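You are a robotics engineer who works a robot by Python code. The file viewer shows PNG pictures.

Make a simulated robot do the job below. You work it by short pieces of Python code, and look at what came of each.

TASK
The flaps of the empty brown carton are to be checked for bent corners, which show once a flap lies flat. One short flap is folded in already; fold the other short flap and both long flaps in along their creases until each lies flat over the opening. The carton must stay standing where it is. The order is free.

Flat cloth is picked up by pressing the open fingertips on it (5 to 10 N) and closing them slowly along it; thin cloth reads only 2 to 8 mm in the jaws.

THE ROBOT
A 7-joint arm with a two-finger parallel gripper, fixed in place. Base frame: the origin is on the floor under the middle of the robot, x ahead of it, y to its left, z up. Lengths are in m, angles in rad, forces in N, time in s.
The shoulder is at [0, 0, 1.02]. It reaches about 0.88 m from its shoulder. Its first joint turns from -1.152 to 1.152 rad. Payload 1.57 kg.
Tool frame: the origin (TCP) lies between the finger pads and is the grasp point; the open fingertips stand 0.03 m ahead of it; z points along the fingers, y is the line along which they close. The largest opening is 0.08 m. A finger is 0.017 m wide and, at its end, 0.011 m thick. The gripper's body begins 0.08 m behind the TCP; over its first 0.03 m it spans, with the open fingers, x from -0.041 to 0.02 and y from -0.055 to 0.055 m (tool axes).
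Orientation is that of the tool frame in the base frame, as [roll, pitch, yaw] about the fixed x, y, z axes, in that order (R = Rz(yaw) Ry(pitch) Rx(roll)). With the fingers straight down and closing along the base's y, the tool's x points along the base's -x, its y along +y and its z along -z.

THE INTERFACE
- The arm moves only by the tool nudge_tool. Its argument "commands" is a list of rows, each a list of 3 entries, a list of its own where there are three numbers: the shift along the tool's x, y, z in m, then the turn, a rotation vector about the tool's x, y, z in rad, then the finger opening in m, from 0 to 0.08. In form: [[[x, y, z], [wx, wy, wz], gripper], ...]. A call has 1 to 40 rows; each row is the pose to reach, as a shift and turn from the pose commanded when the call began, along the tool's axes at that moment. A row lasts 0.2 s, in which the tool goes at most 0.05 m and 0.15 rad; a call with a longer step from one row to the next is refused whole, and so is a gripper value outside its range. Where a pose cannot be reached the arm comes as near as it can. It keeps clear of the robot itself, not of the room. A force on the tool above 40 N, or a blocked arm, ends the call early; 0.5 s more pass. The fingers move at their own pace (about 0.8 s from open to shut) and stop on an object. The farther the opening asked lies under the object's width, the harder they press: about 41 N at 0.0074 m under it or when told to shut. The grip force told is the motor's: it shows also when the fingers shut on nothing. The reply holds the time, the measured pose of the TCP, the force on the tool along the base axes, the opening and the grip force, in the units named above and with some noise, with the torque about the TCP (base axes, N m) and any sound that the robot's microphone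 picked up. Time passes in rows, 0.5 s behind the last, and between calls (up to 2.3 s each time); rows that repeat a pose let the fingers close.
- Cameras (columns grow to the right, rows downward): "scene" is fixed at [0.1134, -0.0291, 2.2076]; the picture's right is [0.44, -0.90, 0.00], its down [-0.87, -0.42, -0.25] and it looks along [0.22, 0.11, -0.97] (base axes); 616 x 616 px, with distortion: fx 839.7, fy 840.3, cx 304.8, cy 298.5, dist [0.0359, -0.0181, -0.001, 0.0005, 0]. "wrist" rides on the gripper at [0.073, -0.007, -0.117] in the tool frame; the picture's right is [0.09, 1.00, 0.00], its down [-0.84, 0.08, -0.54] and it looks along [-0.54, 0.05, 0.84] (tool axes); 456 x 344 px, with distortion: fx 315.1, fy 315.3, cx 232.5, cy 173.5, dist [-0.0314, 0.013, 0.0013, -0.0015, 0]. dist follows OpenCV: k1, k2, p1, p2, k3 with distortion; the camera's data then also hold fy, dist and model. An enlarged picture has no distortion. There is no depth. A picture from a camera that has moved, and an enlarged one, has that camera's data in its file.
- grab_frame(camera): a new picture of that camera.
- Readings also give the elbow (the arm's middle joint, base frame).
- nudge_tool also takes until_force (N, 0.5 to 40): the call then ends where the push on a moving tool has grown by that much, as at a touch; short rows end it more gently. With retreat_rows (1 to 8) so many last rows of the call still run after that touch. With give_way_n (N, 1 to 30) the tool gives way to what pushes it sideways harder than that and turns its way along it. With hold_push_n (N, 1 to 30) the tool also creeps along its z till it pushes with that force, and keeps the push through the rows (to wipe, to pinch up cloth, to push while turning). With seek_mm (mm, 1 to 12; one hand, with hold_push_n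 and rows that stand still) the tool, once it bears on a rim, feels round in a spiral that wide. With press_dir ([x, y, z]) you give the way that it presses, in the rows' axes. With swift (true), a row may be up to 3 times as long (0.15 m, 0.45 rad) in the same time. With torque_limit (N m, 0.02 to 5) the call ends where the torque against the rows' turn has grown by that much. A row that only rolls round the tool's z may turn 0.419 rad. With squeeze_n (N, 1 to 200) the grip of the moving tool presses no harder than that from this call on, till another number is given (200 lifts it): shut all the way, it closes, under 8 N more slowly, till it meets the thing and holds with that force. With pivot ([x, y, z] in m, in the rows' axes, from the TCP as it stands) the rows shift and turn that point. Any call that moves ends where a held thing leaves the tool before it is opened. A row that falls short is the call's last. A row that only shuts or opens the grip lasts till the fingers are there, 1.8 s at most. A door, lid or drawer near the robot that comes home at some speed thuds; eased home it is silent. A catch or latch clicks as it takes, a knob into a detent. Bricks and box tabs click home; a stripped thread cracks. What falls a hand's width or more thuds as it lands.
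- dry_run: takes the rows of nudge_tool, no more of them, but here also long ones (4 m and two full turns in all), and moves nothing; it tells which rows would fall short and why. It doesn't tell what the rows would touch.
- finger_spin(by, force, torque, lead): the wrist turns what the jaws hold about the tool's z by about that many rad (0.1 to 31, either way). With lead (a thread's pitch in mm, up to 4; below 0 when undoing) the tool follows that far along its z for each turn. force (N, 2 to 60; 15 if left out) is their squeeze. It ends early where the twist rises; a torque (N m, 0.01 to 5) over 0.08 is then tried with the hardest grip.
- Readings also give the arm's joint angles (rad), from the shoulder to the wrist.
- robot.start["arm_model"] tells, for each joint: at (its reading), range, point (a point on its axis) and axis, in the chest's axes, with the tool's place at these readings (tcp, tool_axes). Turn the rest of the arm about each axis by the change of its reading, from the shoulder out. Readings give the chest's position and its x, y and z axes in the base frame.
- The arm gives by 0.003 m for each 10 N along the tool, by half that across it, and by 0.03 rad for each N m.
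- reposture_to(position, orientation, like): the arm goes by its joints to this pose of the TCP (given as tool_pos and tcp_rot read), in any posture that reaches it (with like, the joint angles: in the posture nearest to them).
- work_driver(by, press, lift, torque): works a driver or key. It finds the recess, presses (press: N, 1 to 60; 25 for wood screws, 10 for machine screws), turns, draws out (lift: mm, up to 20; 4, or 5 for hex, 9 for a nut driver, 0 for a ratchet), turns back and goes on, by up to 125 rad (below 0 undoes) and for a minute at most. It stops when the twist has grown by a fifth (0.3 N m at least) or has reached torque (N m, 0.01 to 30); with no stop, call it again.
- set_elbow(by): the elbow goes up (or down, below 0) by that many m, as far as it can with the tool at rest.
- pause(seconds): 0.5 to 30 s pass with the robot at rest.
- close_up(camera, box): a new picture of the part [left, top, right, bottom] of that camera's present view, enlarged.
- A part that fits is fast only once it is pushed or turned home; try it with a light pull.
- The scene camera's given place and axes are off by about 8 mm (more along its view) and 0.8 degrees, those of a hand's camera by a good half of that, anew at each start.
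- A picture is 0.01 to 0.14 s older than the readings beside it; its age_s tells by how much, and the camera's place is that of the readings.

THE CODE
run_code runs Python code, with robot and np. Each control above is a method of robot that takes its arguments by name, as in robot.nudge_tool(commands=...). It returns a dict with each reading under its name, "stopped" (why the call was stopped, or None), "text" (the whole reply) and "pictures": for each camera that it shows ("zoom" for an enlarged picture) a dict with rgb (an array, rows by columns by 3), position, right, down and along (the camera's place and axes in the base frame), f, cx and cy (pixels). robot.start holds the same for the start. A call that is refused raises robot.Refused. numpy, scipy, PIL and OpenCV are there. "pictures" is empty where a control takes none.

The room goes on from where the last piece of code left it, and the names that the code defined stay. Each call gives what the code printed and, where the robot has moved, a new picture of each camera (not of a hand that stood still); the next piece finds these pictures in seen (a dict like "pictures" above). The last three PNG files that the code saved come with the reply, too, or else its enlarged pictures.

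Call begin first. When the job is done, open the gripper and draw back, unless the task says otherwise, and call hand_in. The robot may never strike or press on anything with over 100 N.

Request:
begin()

```text
The code runs in /workdir/runs/start0.
time_s: 0.0
tool_pos: [0.2424, 0.3036, 1.2194]
tcp_rot: [3.141, 0.0, -3.142]
force: [1.0, -0.3, -0.5]
moment: [-0.01, 0.01, 0.02]
finger_gap: 0.0802
grip_force: 0.0
joint angles: [-0.901, 0.201, 0.01, 1.232, 0.0, 1.698, 0.901]
elbow: [0.0644, 0.0791, 1.375]
chest position: [0.0001, -0.0001, 1.0206]
chest axes: [[1.0, 0.0, 0.0], [0.0, 1.0, 0.0], [0.0, 0.0, 1.0]]
at 0 s; pictures: scene, wrist
```

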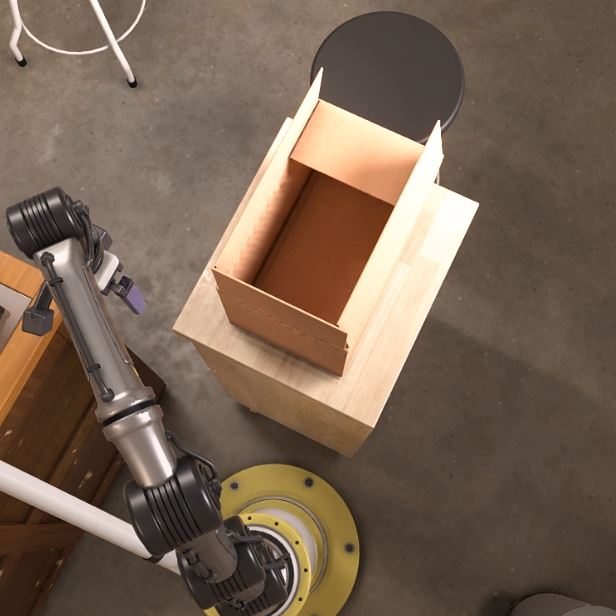

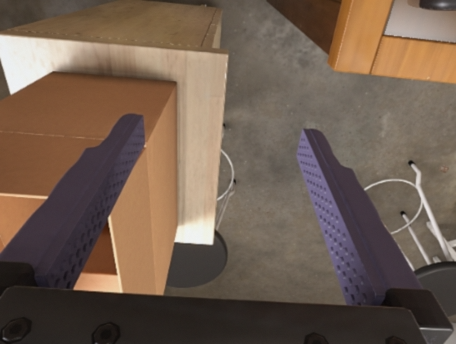

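```python
import json
s=robot.start
for k,v in s.items():
    if k=='pictures':
        for c,p in v.items():
            print(c,{a:(b if a!='rgb' else b.shape) for a,b in p.items()})
    else: print(k,v)
r=robot.close_up(camera='scene',box=[160,40,500,400])
print({a:(b if a!='rgb' else b.shape) for a,b in r['pictures']['zoom'].items()})
```

```text
stopped None
text time_s: 0.0
tool_pos: [0.2424, 0.3036, 1.2194]
tcp_rot: [3.141, 0.0, -3.142]
force: [1.0, -0.3, -0.5]
moment: [-0.01, 0.01, 0.02]
finger_gap: 0.0802
grip_force: 0.0
joint angles: [-0.901, 0.201, 0.01, 1.232, 0.0, 1.698, 0.901]
elbow: [0.0644, 0.0791, 1.375]
chest position: [0.0001, -0.0001, 1.0206]
chest axes: [[1.0, 0.0, 0.0], [0.0, 1.0, 0.0], [0.0, 0.0, 1.0]]
time_s 0.0
tool_pos [0.2424, 0.3036, 1.2194]
tcp_rot [3.141, 0.0, -3.142]
force [1.0, -0.3, -0.5]
moment [-0.01, 0.01, 0.02]
finger_gap 0.0802
grip_force 0.0
joint angles [-0.901, 0.201, 0.01, 1.232, 0.0, 1.698, 0.901]
elbow [0.0644, 0.0791, 1.375]
chest position [0.0001, -0.0001, 1.0206]
chest axes [[1.0, 0.0, 0.0], [0.0, 1.0, 0.0], [0.0, 0.0, 1.0]]
scene {'position': array([ 0.1134, -0.0291,  2.2076]), 'right': array([ 0.4376, -0.8992,  0.    ]), 'down': array([-0.8708, -0.4238, -0.2494]), 'along': array([ 0.2242,  0.1091, -0.9684]), 'f': 839.7, 'cx': 304.8, 'cy': 298.5, 'fy': 840.3, 'dist': array([ 0.0359, -0.0181, -0.001 ,  0.0005,  0.    ]), 'model': 'radial', 'age_s': 0.085, 'rgb': (616, 616, 3)}
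wrist {'position': array([0.1677, 0.2966, 1.3372]), 'right': array([-0.0915,  0.9958, -0.0013]), 'down': array([0.8366, 0.0776, 0.5422]), 'along': array([ 0.54  ,  0.0485, -0.8403]), 'f': 315.1, 'cx': 232.5, 'cy': 173.5, 'fy': 315.3, 'dist': array([-0.0314,  0.013 ,  0.0013, -0.0015,  0.    ]), 'model': 'radial', 'age_s': 0.034, 'rgb': (344, 456, 3)}
arm_model {'at': [-0.90007, 0.20019, 0.01117, 1.23255, 0.0, 1.69751, 0.90007], 'range': [[-1.11701, 1.11701], [-1.46608, 2.05949], [-0.45379, 1.65806], [0.03491, 2.56563], [-2.86234, 2.86234], [-2.00713, 2.00713], [-3.00197, 3.00197]], 'point': [[0.0, 0.0, -0.118], [0.0, 0.0, 0.0], [0.0228, 0.0288, 0.1811], [0.0644, 0.0811, 0.3558], [0.1194, 0.1505, 0.396], [0.2412, 0.3039, 0.421], [0.2412, 0.3039, 0.355]], 'axis': [[0.0, 0.0, -1.0], [-0.7834, 0.6216, 0.0], [-0.7834, 0.6216, 0.0], [-0.7834, 0.6216, 0.0], [0.6166, 0.7771, 0.1266], [-0.7834, 0.6216, -0.0001], [0.0001, 0.0001, -1.0]], 'slides': [False, False, False, False, False, False, False], 'tcp': [0.2412, 0.3039, 0.2], 'tool_axes': [[-1.0, 0.0, -0.0001], [0.0, 1.0, 0.0001], [0.0001, 0.0001, -1.0]]}
{'position': array([ 0.1134, -0.0291,  2.2076]), 'right': array([ 0.4376, -0.8992,  0.    ]), 'down': array([-0.8708, -0.4238, -0.2494]), 'along': array([ 0.2242,  0.1091, -0.9684]), 'f': 1442.2, 'cx': 265.0, 'cy': 441.8, 'age_s': 0.085, 'rgb': (616, 616, 3)}
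at 0 s; pictures: 002_zoom.png
```

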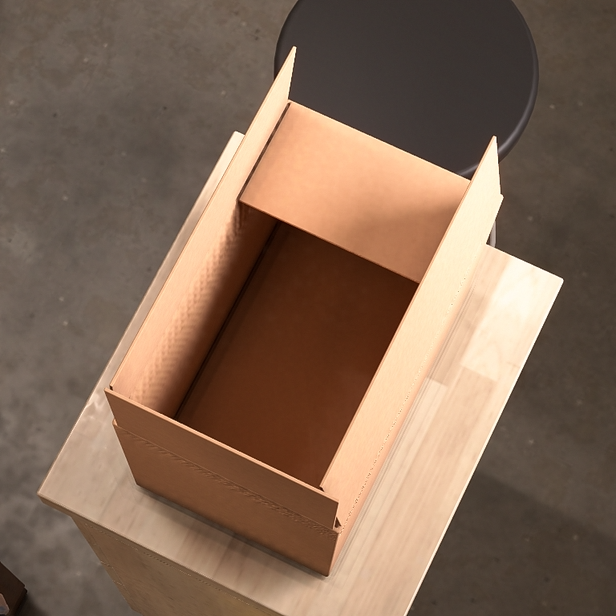

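```python
import cv2
from PIL import Image
from scipy.spatial.transform import Rotation as Rot
np.set_printoptions(precision=4,suppress=True,linewidth=150)
def Kof(p): return np.array([[p['f'],0,p['cx']],[0,p.get('fy',p['f']),p['cy']],[0,0,1.]])
def Dof(p): return np.array(p.get('dist',np.zeros(5)),float)
def Rof(p): return np.array([p['right'],p['down'],p['along']],float)
def ray(p,uv):
    n=cv2.undistortPoints(np.array([[uv]],float),Kof(p),Dof(p))[0,0]
    d=Rof(p).T@np.array([n[0],n[1],1.]); return np.array(p['position'],float),d/np.linalg.norm(d)
def proj(p,X):
    X=np.atleast_2d(np.array(X,float)); c=(X-p['position'])@Rof(p).T
    return cv2.projectPoints(c,np.zeros(3),np.zeros(3),Kof(p),Dof(p))[0][:,0]
def onz(p,uv,z):
    o,d=ray(p,uv); return o+d*(z-o[2])/d[2]
def tri(obs):
    A=np.zeros((3,3));b=np.zeros(3)
    rs=[ray(p,uv) for p,uv in obs]
    for o,d in rs:
        M=np.eye(3)-np.outer(d,d);A+=M;b+=M@o
    X=np.linalg.solve(A,b)
    return X,[round(float(np.linalg.norm(np.cross(X-o,d))),4) for o,d in rs]
def up(p,name,s=3,box=None):
    im=Image.fromarray(p['rgb'])
    if box: im=im.crop(box)
    im=im.resize((im.width*s,im.height*s),Image.BICUBIC); im.save(name)
S0=robot.start['pictures']['scene'];W0=robot.start['pictures']['wrist']
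Z0=r['pictures']['zoom']
up(W0,'w0.png',3)
# table near-left top corner
print('table NL',tri([(S0,(173,329)),(W0,(228,51))]))
print('table FL',tri([(S0,(288,118)),(W0,(213,244))]))
print('box bottom NL',tri([(Z0,(137,484)),(W0,(177,83))]))
print('box bottom NR',tri([(Z0,(329,577)),(W0,(53,72))]))
print('flap NL top',tri([(Z0,(105,391)),(W0,(100,205))]))
```

```text
table NL (array([0.2812, 0.3012, 0.8201]), [0.0085, 0.0085])
table FL (array([0.7366, 0.3048, 0.7831]), [0.0056, 0.0056])
box bottom NL (array([0.3368, 0.2203, 0.8171]), [0.0049, 0.0049])
box bottom NR (array([0.3381, 0.0115, 0.8085]), [0.0039, 0.0039])
flap NL top (array([0.3353, 0.2126, 1.1474]), [0.0078, 0.0078])
at 0 s; pictures: w0.png
```

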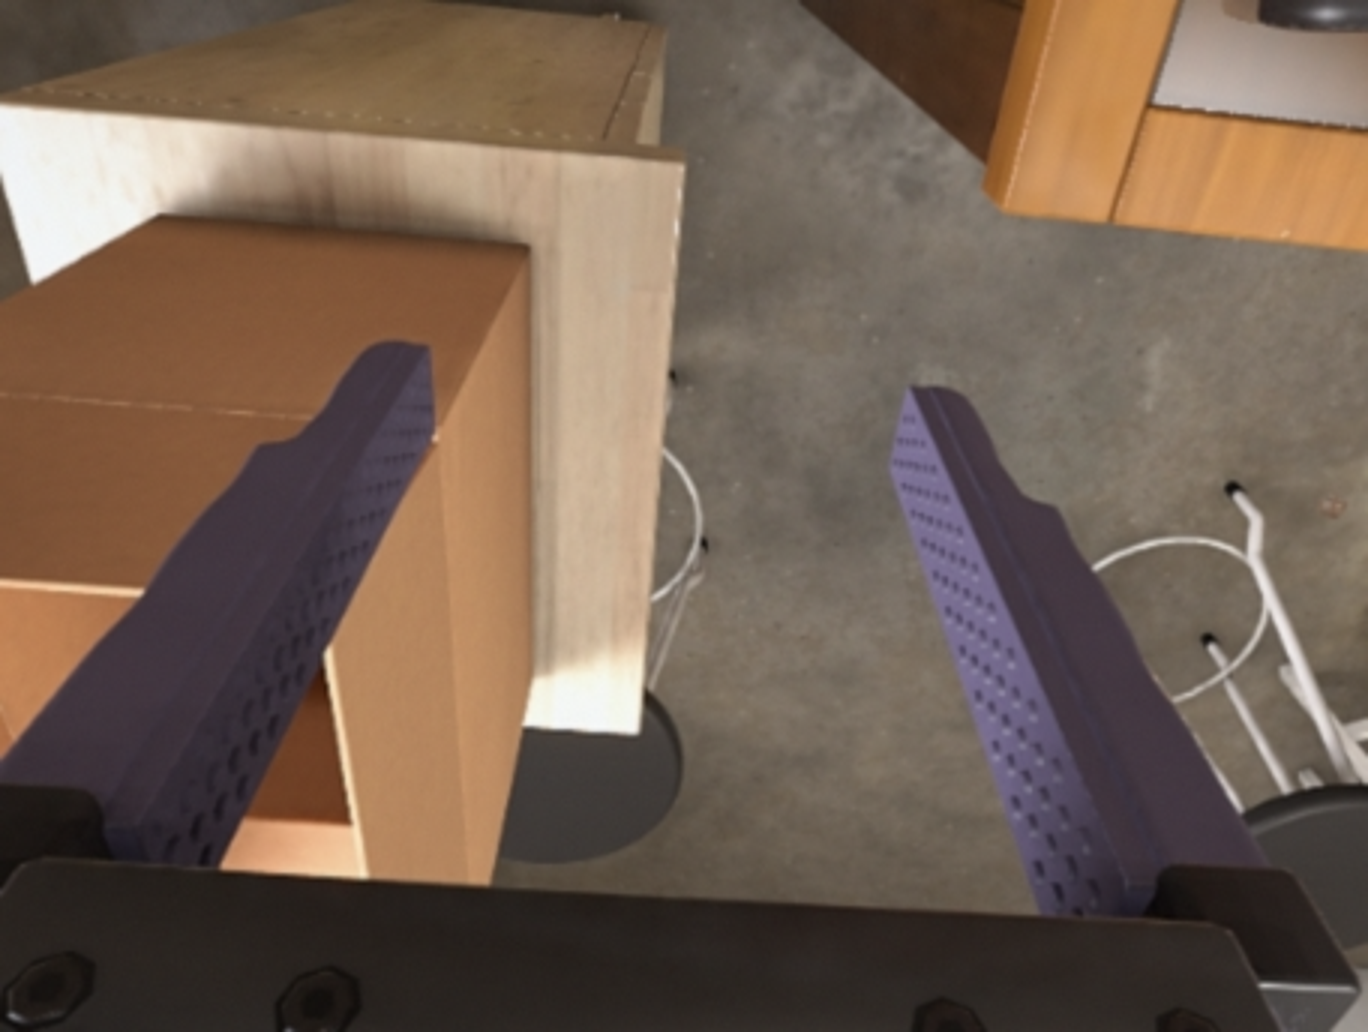

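```python
def Rrpy(r): return Rot.from_euler('xyz',r).as_matrix()
ST={'p':np.array(s['tool_pos']),'R':Rrpy(s['tcp_rot']),'g':0.08}
RD=np.diag([-1.,1,-1])
def rows_for(poses,g=None,step=0.03,astep=0.1,hold=0):
    p0,R0=ST['p'],ST['R']; g=ST['g'] if g is None else g
    rows=[];pp,Rp=p0,R0
    for p,R in poses:
        p=np.array(p,float); rv=Rot.from_matrix(Rp.T@R).as_rotvec()
        n=max(1,int(np.ceil(max(np.linalg.norm(p-pp)/step,np.linalg.norm(rv)/astep)-1e-6)))
        for i in range(1,n+1):
            pi=pp+(p-pp)*i/n; Ri=Rp@Rot.from_rotvec(rv*i/n).as_matrix()
            rows.append([list(map(float,R0.T@(pi-p0))),list(map(float,Rot.from_matrix(R0.T@Ri).as_rotvec())),float(g)])
        pp,Rp=p,R
    rows+= [rows[-1]]*hold
    return rows
def brief(r):
    print('t',r['time_s'],'pos',r['tool_pos'],'rot',r['tcp_rot'],'F',r['force'],'M',r['moment'],'gap',r['finger_gap'],'q',r['joint angles'],'stopped',r['stopped'])
    ex=[l for l in r['text'].split('\n') if not l.startswith(('time_s','tool_pos','tcp_rot','force','moment','finger_gap','grip_force','joint angles','elbow','chest'))]
    if ex: print('   ',ex)
def sync(r):
    ST['p']=np.array(r['tool_pos']);ST['R']=Rrpy(r['tcp_rot'])
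def go(poses,g=None,step=0.03,astep=0.1,hold=0,**kw):
    rows=rows_for(poses,g,step,astep,hold)
    r=robot.nudge_tool(commands=rows,**kw)
    if g is not None: ST['g']=g
    sync(r); brief(r); return r
def dry(poses,step=0.05,astep=0.15):
    rows=rows_for(poses,None,step,astep)
    r=robot.dry_run(commands=rows); print(len(rows),r['text']); return r
dry([([0.24,0.30,1.33],RD),([0.28,0.115,1.33],RD)])
r=go([([0.24,0.30,1.33],RD),([0.28,0.115,1.33],RD)],hold=2)
print(r['pictures'].keys())
```

```text
7 would fall short: row 3, 4, 5, 6, 7 (row 3: joint 6 at its end (1 is at the shoulder); short by 0.035 m and 0.0 rad; no clear posture reaches the last pose from here; it does with the tool turned by [0.262, 0.0, 0.0] rad about the base axes)
t 1.1 pos [0.2394, 0.301, 1.2966] rot [3.141, 0.0, -3.142] F [-0.7, -0.4, -1.1] M [-0.01, -0.03, -0.08] gap 0.0802 q [-0.901, 0.353, -0.115, 0.89, 0.0, 2.012, 0.901] stopped None
    ['out of reach, approached as far as the arm can: row 3 (row 3: joint 6 at its end (1 is at the shoulder); short by 0.007 m and 0.0 rad)', "joints allow a turn about the tool's z of: [2.094, -3.84]"]
dict_keys([])
at 1 s; pictures: scene, wrist
```

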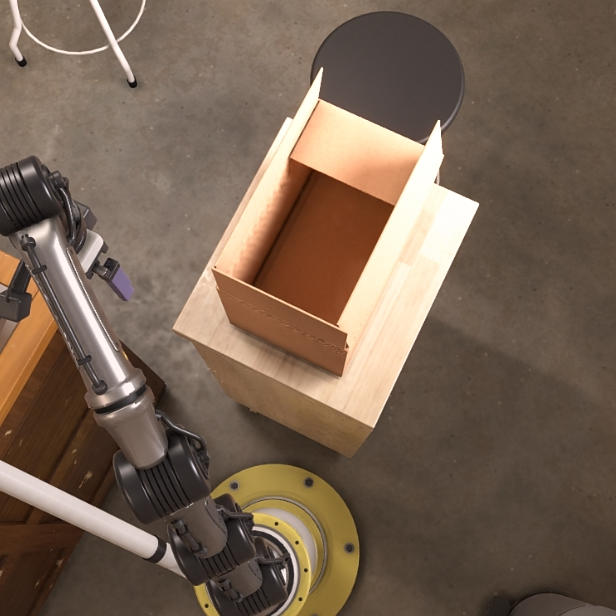

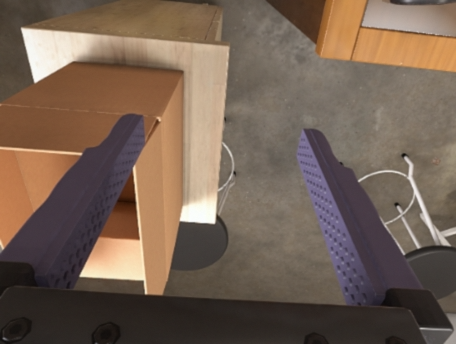

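```python
W1=seen['wrist']
AM=s['arm_model'];CH=np.array([0,0,1.0206])
def fk(q,full=False):
    R=np.eye(3);t=np.zeros(3);pts=[]
    for i in range(7):
        a=np.array(AM['axis'][i]);a=a/np.linalg.norm(a);pt=np.array(AM['point'][i])
        pts.append(R@pt+t+CH)
        Ri=Rot.from_rotvec(a*(q[i]-AM['at'][i])).as_matrix(); ti=pt-Ri@pt
        t=R@ti+t;R=R@Ri
    p=R@np.array(AM['tcp'])+t+CH; Rt=R@np.array(AM['tool_axes']).T
    return (p,Rt,np.array(pts)) if full else (p,Rt)
print(fk(r['joint angles']))
from scipy.optimize import least_squares
LIM=np.array(AM['range'])
def ik(p,R,q0):
    q0=np.clip(q0,LIM[:,0]+1e-3,LIM[:,1]-1e-3)
    def f(q):
        pp,RR=fk(q); return np.r_[pp-p,0.3*Rot.from_matrix(R.T@RR).as_rotvec(),1e-3*(q-q0)]
    o=least_squares(f,q0,bounds=(LIM[:,0],LIM[:,1])); return o.x,np.linalg.norm(o.fun[:6])
dry([([0.27,0.25,1.27],RD),([0.33,0.115,1.27],RD)])
r=go([([0.27,0.25,1.27],RD),([0.33,0.115,1.27],RD)],hold=2)
W2=robot.grab_frame(camera='wrist')['pictures']['wrist']
up(W1,'w1.png');up(W2,'w2.png')
```

```text
(array([0.2395, 0.3024, 1.2962]), array([[-1.    ,  0.    ,  0.001 ],
       [ 0.    ,  1.    ,  0.0012],
       [-0.001 ,  0.0012, -1.    ]]))
5 every row is in reach
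t 3.2 pos [0.3302, 0.1138, 1.2688] rot [3.139, 0.0, -3.142] F [0.6, 0.4, -0.3] M [-0.01, 0.01, 0.0] gap 0.0802 q [-0.328, 0.148, -0.031, 1.182, 0.002, 1.845, 0.328] stopped None
    ['mean force: [0.88, -0.62, -0.08]', "joints allow a turn about the tool's z of: [2.618, -3.316]"]
at 3 s; pictures: scene, wrist, w1.png, w2.png
```

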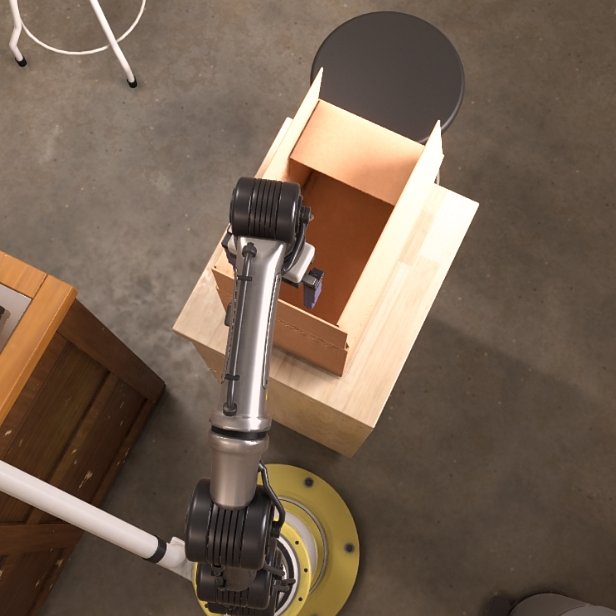

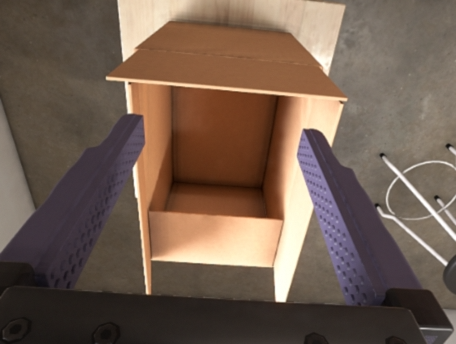

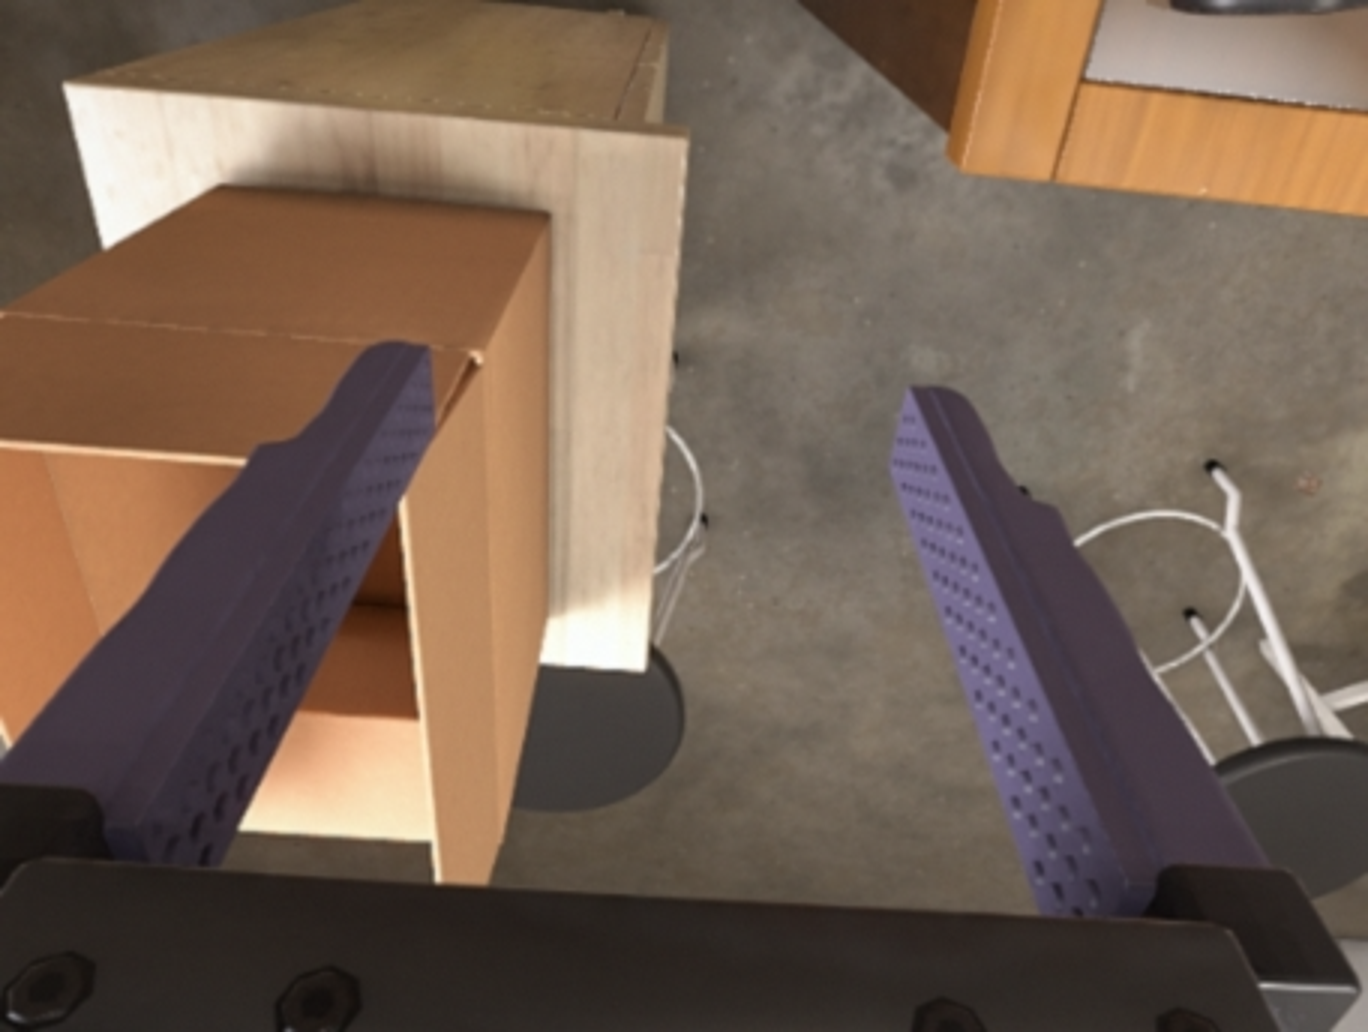

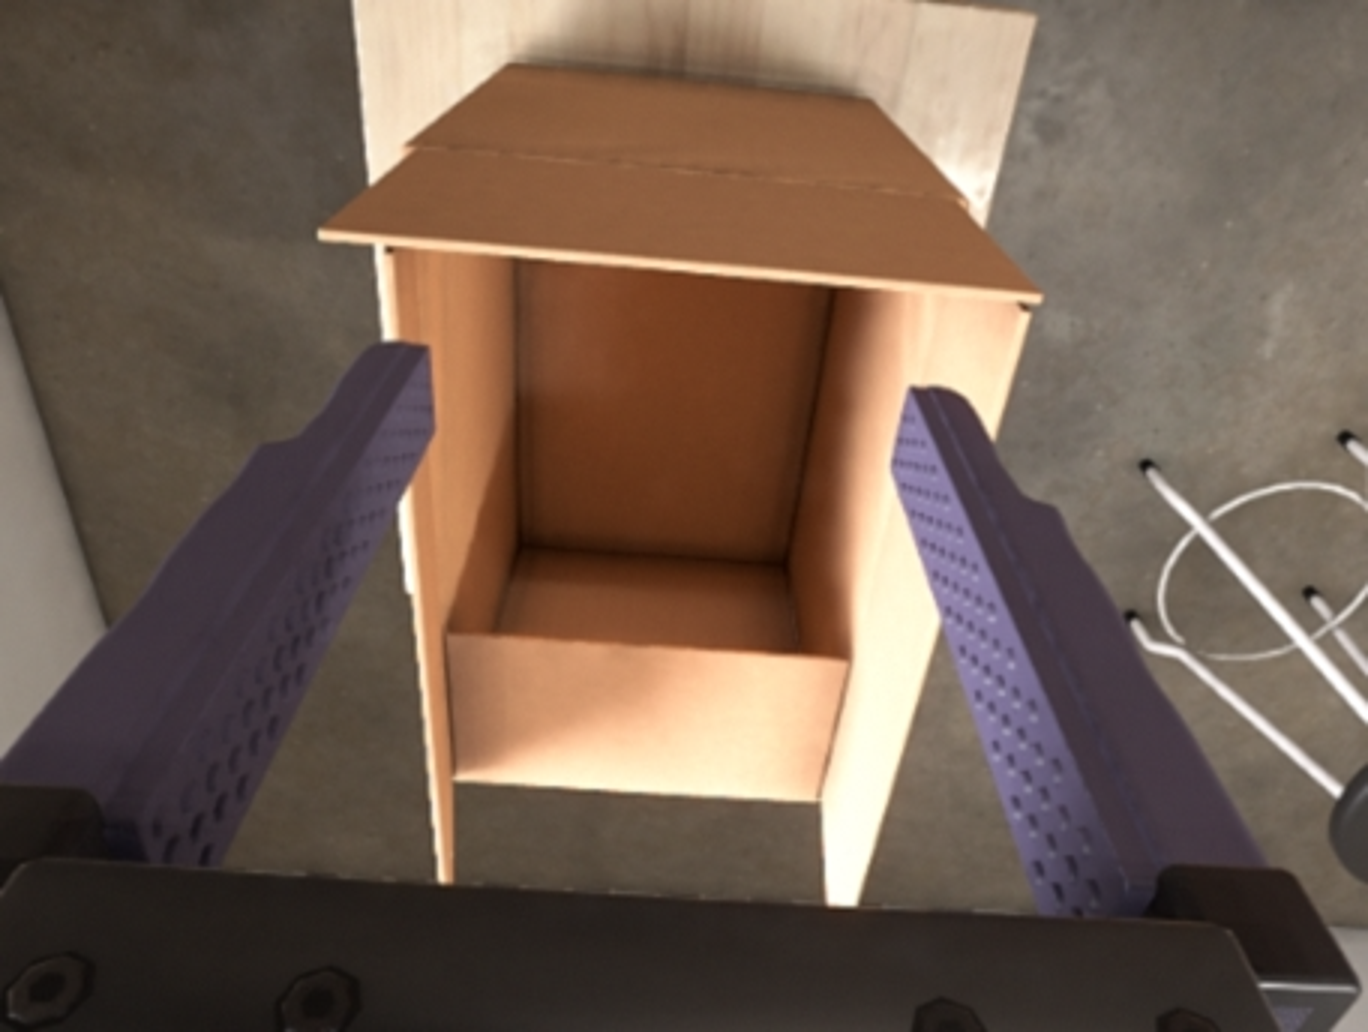

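```python
def gw(): return robot.grab_frame(camera='wrist')['pictures']['wrist']
def gs(): return robot.grab_frame(camera='scene')['pictures']['scene']
def Ry(a): return Rot.from_rotvec([0,a,0]).as_matrix()
def Rx(a): return Rot.from_rotvec([a,0,0]).as_matrix()
def Rz(a): return Rot.from_rotvec([0,0,a]).as_matrix()
r=go([([0.45,0.115,1.25],RD)],hold=3); W3=gw()
r=go([([0.33,-0.06,1.26],Rz(0.5)@RD)],hold=3); W4=gw()
r=go([([0.27,0.115,1.26],Ry(-0.35)@RD)],hold=3); W5=gw()
up(W3,'w3.png');up(W4,'w4.png');up(W5,'w5.png')
```

```text
t 4.9 pos [0.4509, 0.1157, 1.2483] rot [3.141, 0.0, -3.142] F [-0.2, -0.8, 0.9] M [0.0, 0.03, -0.03] gap 0.0802 q [-0.251, 0.579, -0.106, 0.679, 0.0, 1.99, 0.253] stopped None
    ['mean force: [0.0, 0.21, 0.18]', "joints allow a turn about the tool's z of: [2.618, -3.142]"]
t 7.2 pos [0.3272, -0.0605, 1.2632] rot [-3.138, 0.001, -2.645] F [0.0, 0.1, -0.2] M [0.0, 0.01, 0.01] gap 0.0802 q [0.183, 0.08, 0.0, 1.244, 0.0, 1.813, -0.681] stopped None
    ['mean force: [-0.31, -0.15, -0.19]', "joints allow a turn about the tool's z of: [3.665, -2.269]"]
t 9.3 pos [0.2698, 0.1164, 1.259] rot [-3.137, 0.347, -3.133] F [0.7, 0.1, 0.8] M [-0.05, 0.01, 0.0] gap 0.0802 q [-0.539, -0.257, 0.065, 1.58, -0.176, 1.454, 0.525] stopped None
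    ['mean force: [0.05, 0.03, 0.04]', "joints allow a turn about the tool's z of: [2.443, -3.491]"]
at 9 s; pictures: scene, wrist, w3.png, w4.png, w5.png
```

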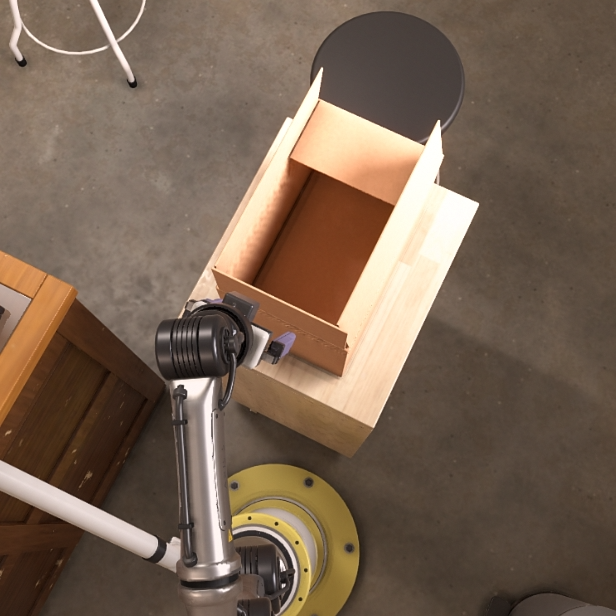

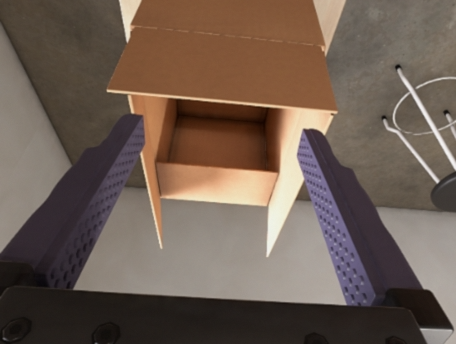

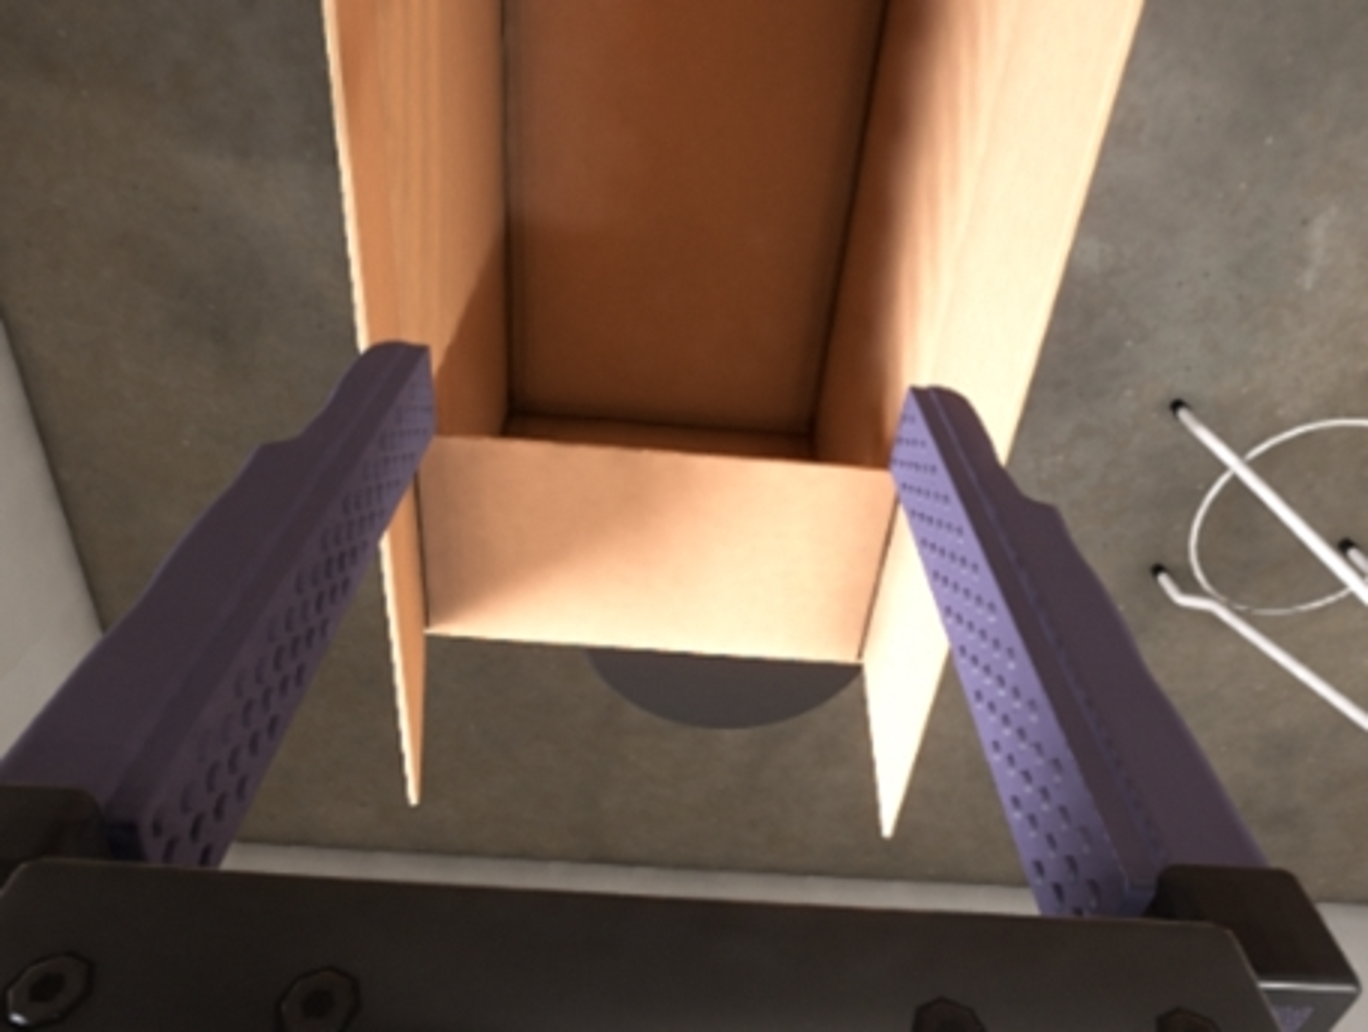

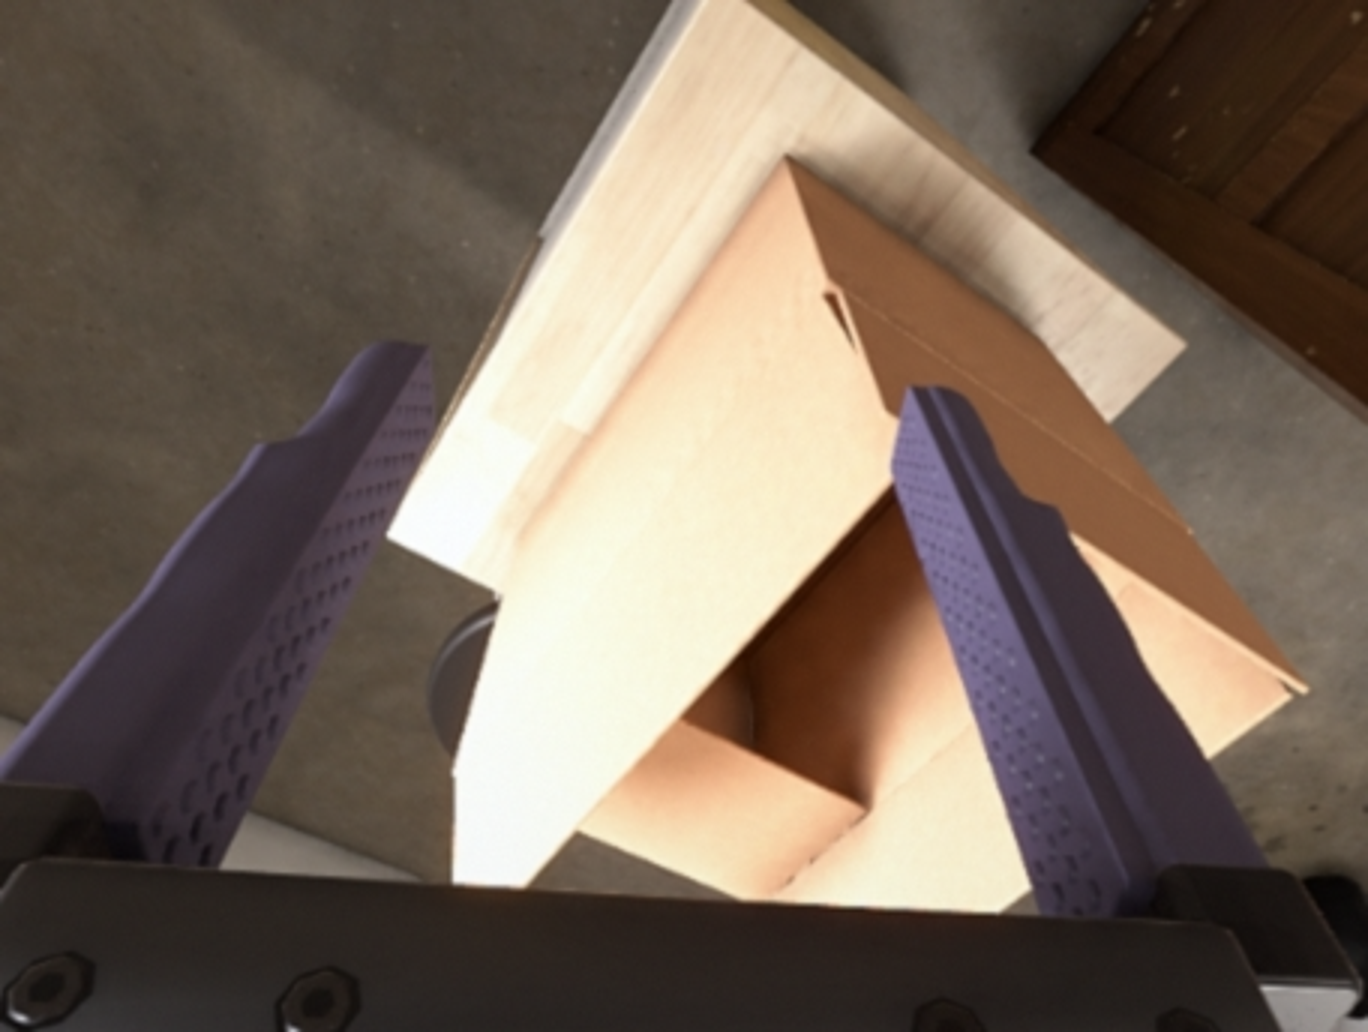

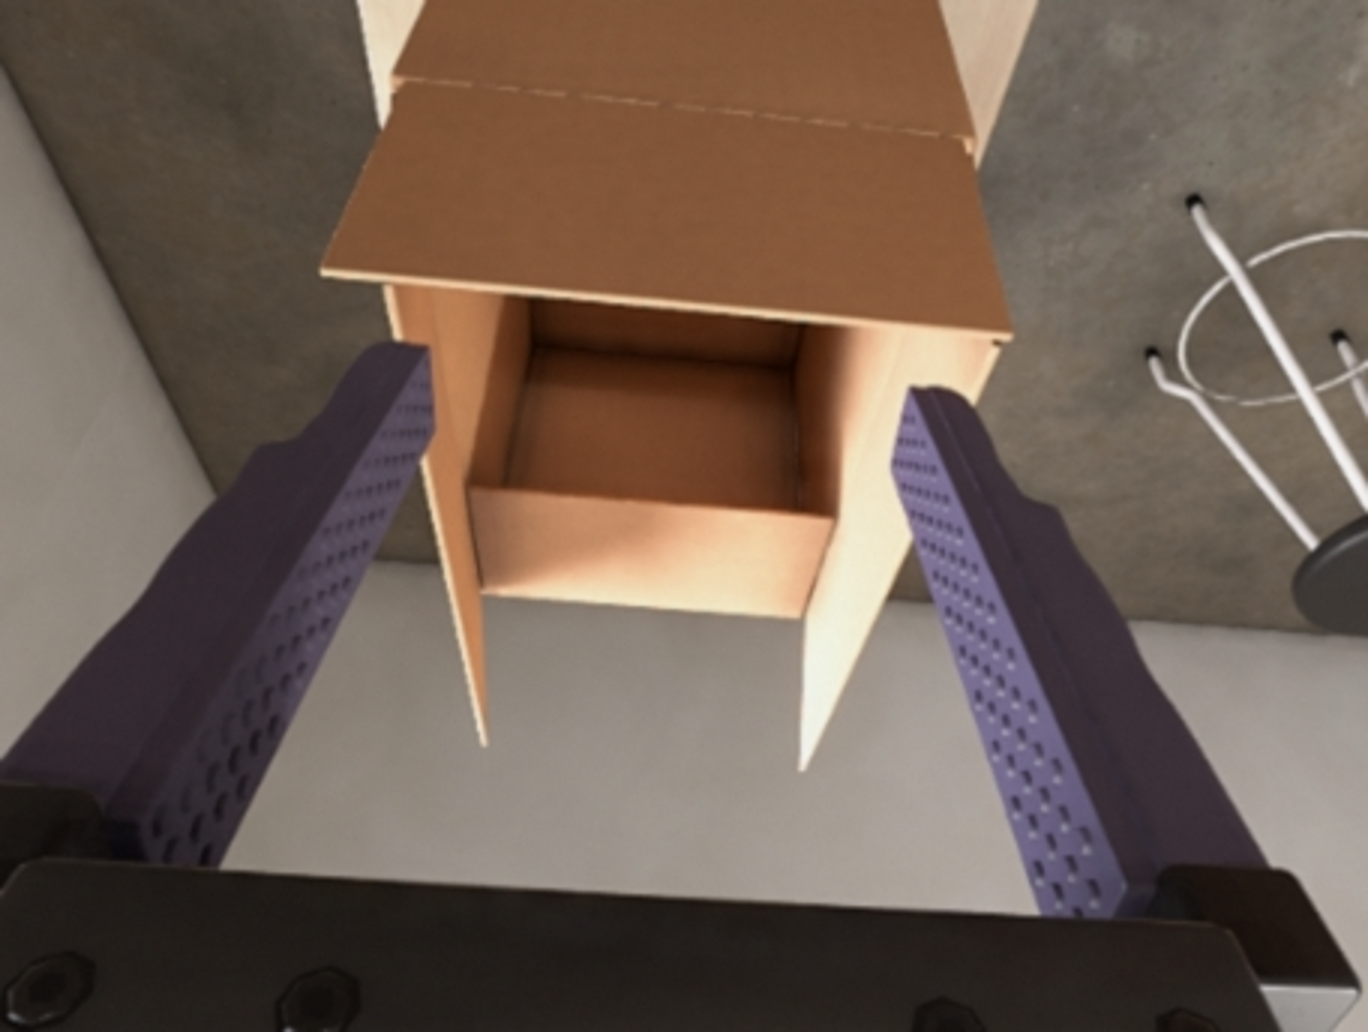

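```python
def u3(u,v): return ((u+.5)/3-.5,(v+.5)/3-.5)
V=dict(W0=W0,W1=W1,W2=W2,W3=W3,W4=W4,W5=W5,Z0=Z0,S0=S0)
OB={
'BNR':dict(W0=(160,215),W1=(220,185),W2=(510,64),W4=(787,155),Z0=(329,577)),
'BNL':dict(W0=(530,247),W1=(549,212),W2=(871,99),Z0=(137,484)),
'CNR':dict(W2=(405,146),W5=(391,76),W4=(835,287),Z0=(338,535)),
'CNL':dict(W2=(968,200),W5=(974,138),W1=(481,354),W4=(1194,531),Z0=(113,424)),
'SNR':dict(W2=(319,235),W5=(321,272),W4=(886,412),Z0=(335,501)),
'SNL':dict(W2=(1042,298),W5=(1013,336),W4=(1308,690),Z0=(105,391)),
'RF':dict(W3=(414,804),W5=(485,746),Z0=(496,136)),
'LF':dict(W3=(888,837),W5=(802,771),Z0=(295,46)),
'LN':dict(W2=(1030,310),W5=(1003,343),W4=(1291,694)),
'RN':dict(W2=(380,243),Z0=(322,487)),
'FSR':dict(W2=(447,632),W5=(470,486)),
'FSL':dict(W2=(848,660),W5=(833,518),W4=(866,808),Z0=(239,200)),
'FHR':dict(W2=(454,779),W3=(426,630),W5=(483,593)),
'FHL':dict(W2=(821,801),W3=(861,662),W5=(801,617),Z0=(290,101)),
'TNL':dict(W0=(685,162),W1=(688,138),W2=(1036,14),W4=(1187,345),Z0=(37,494)),
'TNR':dict(W1=(64,83),S0=(374,427)),
'TFL':dict(W0=(640,733),W1=(646,669),Z0=(235,131)),
'TFR':dict(W4=(387,537),Z0=(563,279)),
}
def corr(p,c):
    q=dict(p);R=Rof(p);R2=Rot.from_rotvec(c[:3]).as_matrix()@R
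    q['right'],q['down'],q['along']=R2;q['position']=np.array(p['position'])+R.T@c[3:];return q
names=list(OB)
def uvof(k,uv): return u3(*uv) if k[0]=='W' else uv
X0=np.array([tri([(V[k],uvof(k,uv)) for k,uv in OB[n].items()])[0] for n in names])
def res(x):
    cw,cs=x[:6],x[6:12];X=x[12:].reshape(-1,3);out=[]
    VV={k:corr(p,cw if k[0]=='W' else cs) for k,p in V.items()}
    for n,Xi in zip(names,X):
        for k,uv in OB[n].items(): out+=list(proj(VV[k],Xi)[0]-uvof(k,uv))
    return np.r_[out,cw[:3]/0.008,cw[3:]/0.004,cs[:3]/0.014,cs[3:]/0.008]
o=least_squares(res,np.r_[np.zeros(12),X0.ravel()],loss='soft_l1')
CW,CS=o.x[:6],o.x[6:12];print(CW,CS,np.sqrt(np.mean(o.fun[:-12]**2)))
PT=dict(zip(names,o.x[12:].reshape(-1,3)))
for n,a in zip(names,X0): print(n,PT[n],a)
robot.close_up(camera='scene',box=[290,280,390,380]);robot.close_up(camera='scene',box=[185,225,285,325])
```

```text
[-0.0008 -0.001   0.0011  0.0025  0.0012  0.0016] [0.0034 0.0039 0.0048 0.0074 0.0043 0.0128] 0.6120057370477852
BNR [0.3382 0.0089 0.7967] [0.3377 0.0088 0.8019]
BNL [0.3368 0.2183 0.8004] [0.3357 0.2175 0.8099]
CNR [0.3377 0.0105 1.0263] [0.3381 0.0099 1.0276]
CNL [0.3379 0.2189 1.0253] [0.3394 0.2188 1.0235]
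SNR [0.3394 0.0158 1.1318] [0.3398 0.0154 1.1322]
SNL [0.3389 0.2143 1.1304] [0.3432 0.2185 1.1234]
RF [0.6685 0.032  1.1261] [0.6772 0.0301 1.1224]
LF [0.6685 0.2124 1.1277] [0.6833 0.2157 1.1194]
LN [0.3442 0.2137 1.1277] [0.3442 0.2116 1.1269]
RN [0.3429 0.0313 1.1299] [0.3402 0.0347 1.1476]
FSR [0.5696 0.0145 1.0207] [0.5699 0.0108 1.0195]
FSL [0.5668 0.2151 1.023 ] [0.5775 0.2185 1.0135]
FHR [0.6669 0.014  1.0278] [0.667  0.0105 1.0271]
FHL [0.6718 0.2172 1.023 ] [0.6868 0.2201 1.0107]
TNL [0.2847 0.3033 0.7942] [0.2855 0.3024 0.795 ]
TNR [ 0.2862 -0.0752  0.7952] [ 0.286  -0.0709  0.8075]
TFL [0.7249 0.3042 0.7907] [0.7362 0.3042 0.782 ]
TFR [ 0.7231 -0.0743  0.7959] [ 0.7468 -0.0751  0.7664]
at 9 s; pictures: 017_zoom.png, 018_zoom.png
```

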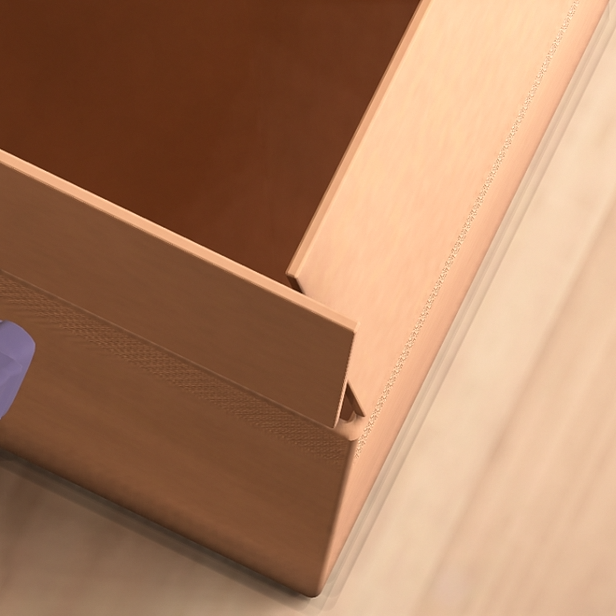

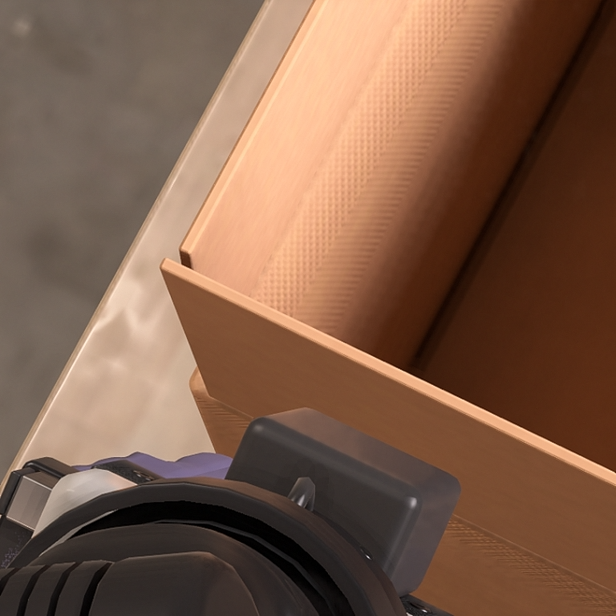

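```python
from PIL import ImageDraw
BX=dict(x0=0.338,x1=0.672,y0=0.0098,y1=0.219,z0=0.795,z1=1.026,L=0.103)
def cal(p): return corr(p,CS if p['position'][2]>2 else CW)
def flap(name,a):
    # a: degrees from upright, + inward
    b=BX;L=b['L'];s_,c_=np.sin(np.radians(a)),np.cos(np.radians(a));t=0.0015
    if name=='N': h=[(b['x0']+t,b['y0']+.005,b['z1']),(b['x0']+t,b['y1']-.005,b['z1'])];d=np.array([s_,0,c_])
    if name=='F': h=[(b['x1']-t,b['y0']+.005,b['z1']),(b['x1']-t,b['y1']-.005,b['z1'])];d=np.array([-s_,0,c_])
    if name=='R': h=[(b['x0']+.004,b['y0']+t,b['z1']),(b['x1']-.004,b['y0']+t,b['z1'])];d=np.array([0,s_,c_])
    if name=='L': h=[(b['x0']+.004,b['y1']-t,b['z1']),(b['x1']-.004,b['y1']-t,b['z1'])];d=np.array([0,-s_,c_])
    h=np.array(h);return np.array([h[0],h[0]+L*d,h[1]+L*d,h[1]])
def overlay(p,name,ang={},s=3,box=None):
    q=cal(p);im=Image.fromarray(p['rgb']);ox=oy=0
    if box: im=im.crop(box);ox,oy=box[:2]
    im=im.resize((im.width*s,im.height*s),Image.BICUBIC);d=ImageDraw.Draw(im)
    def line(a,b,col):
        P=np.linspace(a,b,25);z=(P-q['position'])@q['along'];P=P[z>0.03]
        if len(P)<2: return
        c=(P-q['position'])@Rof(q).T;P=P[np.hypot(c[:,0],c[:,1])/c[:,2]<1.3]
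        for u in (proj(q,P) if len(P) else []):
            x,y=(u[0]-ox+.5)*s-.5,(u[1]-oy+.5)*s-.5;d.ellipse([x-1.5,y-1.5,x+1.5,y+1.5],fill=col)
    b=BX;C=[(b['x0'],b['y0']),(b['x1'],b['y0']),(b['x1'],b['y1']),(b['x0'],b['y1'])]
    for i in range(4):
        for z in (b['z0'],b['z1']): line((*C[i],z),(*C[(i+1)%4],z),(0,160,255))
        line((*C[i],b['z0']),(*C[i],b['z1']),(0,160,255))
    for n,a in ang.items():
        F=flap(n,a)
        for i in range(3): line(F[i],F[i+1],(0,200,0))
    im.save(name)
dry([([0.40,0.10,1.24],RD),([0.50,0.065,1.22],RD),([0.50,0.065,1.145],RD)])
r=go([([0.40,0.10,1.24],RD),([0.50,0.065,1.22],RD)],g=0.0,hold=3)
r=go([([0.50,0.065,1.145],RD)],step=0.015,hold=6)
overlay(gw(),'a.png',dict(R=11,L=2.5,F=91,N=0))
overlay(gs(),'b.png',dict(R=11,L=2.5,F=91,N=0),box=(160,40,500,420))
```

```text
8 every row is in reach
t 12.0 pos [0.501, 0.0635, 1.2199] rot [3.135, 0.005, 3.134] F [-0.3, 0.3, -0.1] M [-0.01, 0.01, 0.01] gap 0.0 q [-0.126, 0.724, -0.112, 0.524, 0.005, 2.0, 0.133] stopped None
    ['mean force: [0.25, -0.14, 0.39]', "joints allow a turn about the tool's z of: [2.793, -3.142]"]
t 14.2 pos [0.5011, 0.0649, 1.1457] rot [3.14, -0.003, -3.139] F [0.2, -0.3, 0.1] M [0.0, 0.01, 0.06] gap 0.0 q [-0.129, 0.522, 0.065, 0.913, 0.002, 1.644, 0.127] stopped None
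    ['mean force: [-0.06, 0.12, -0.12]', "joints allow a turn about the tool's z of: [2.793, -3.142]"]
at 14 s; pictures: scene, wrist, a.png, b.png
```

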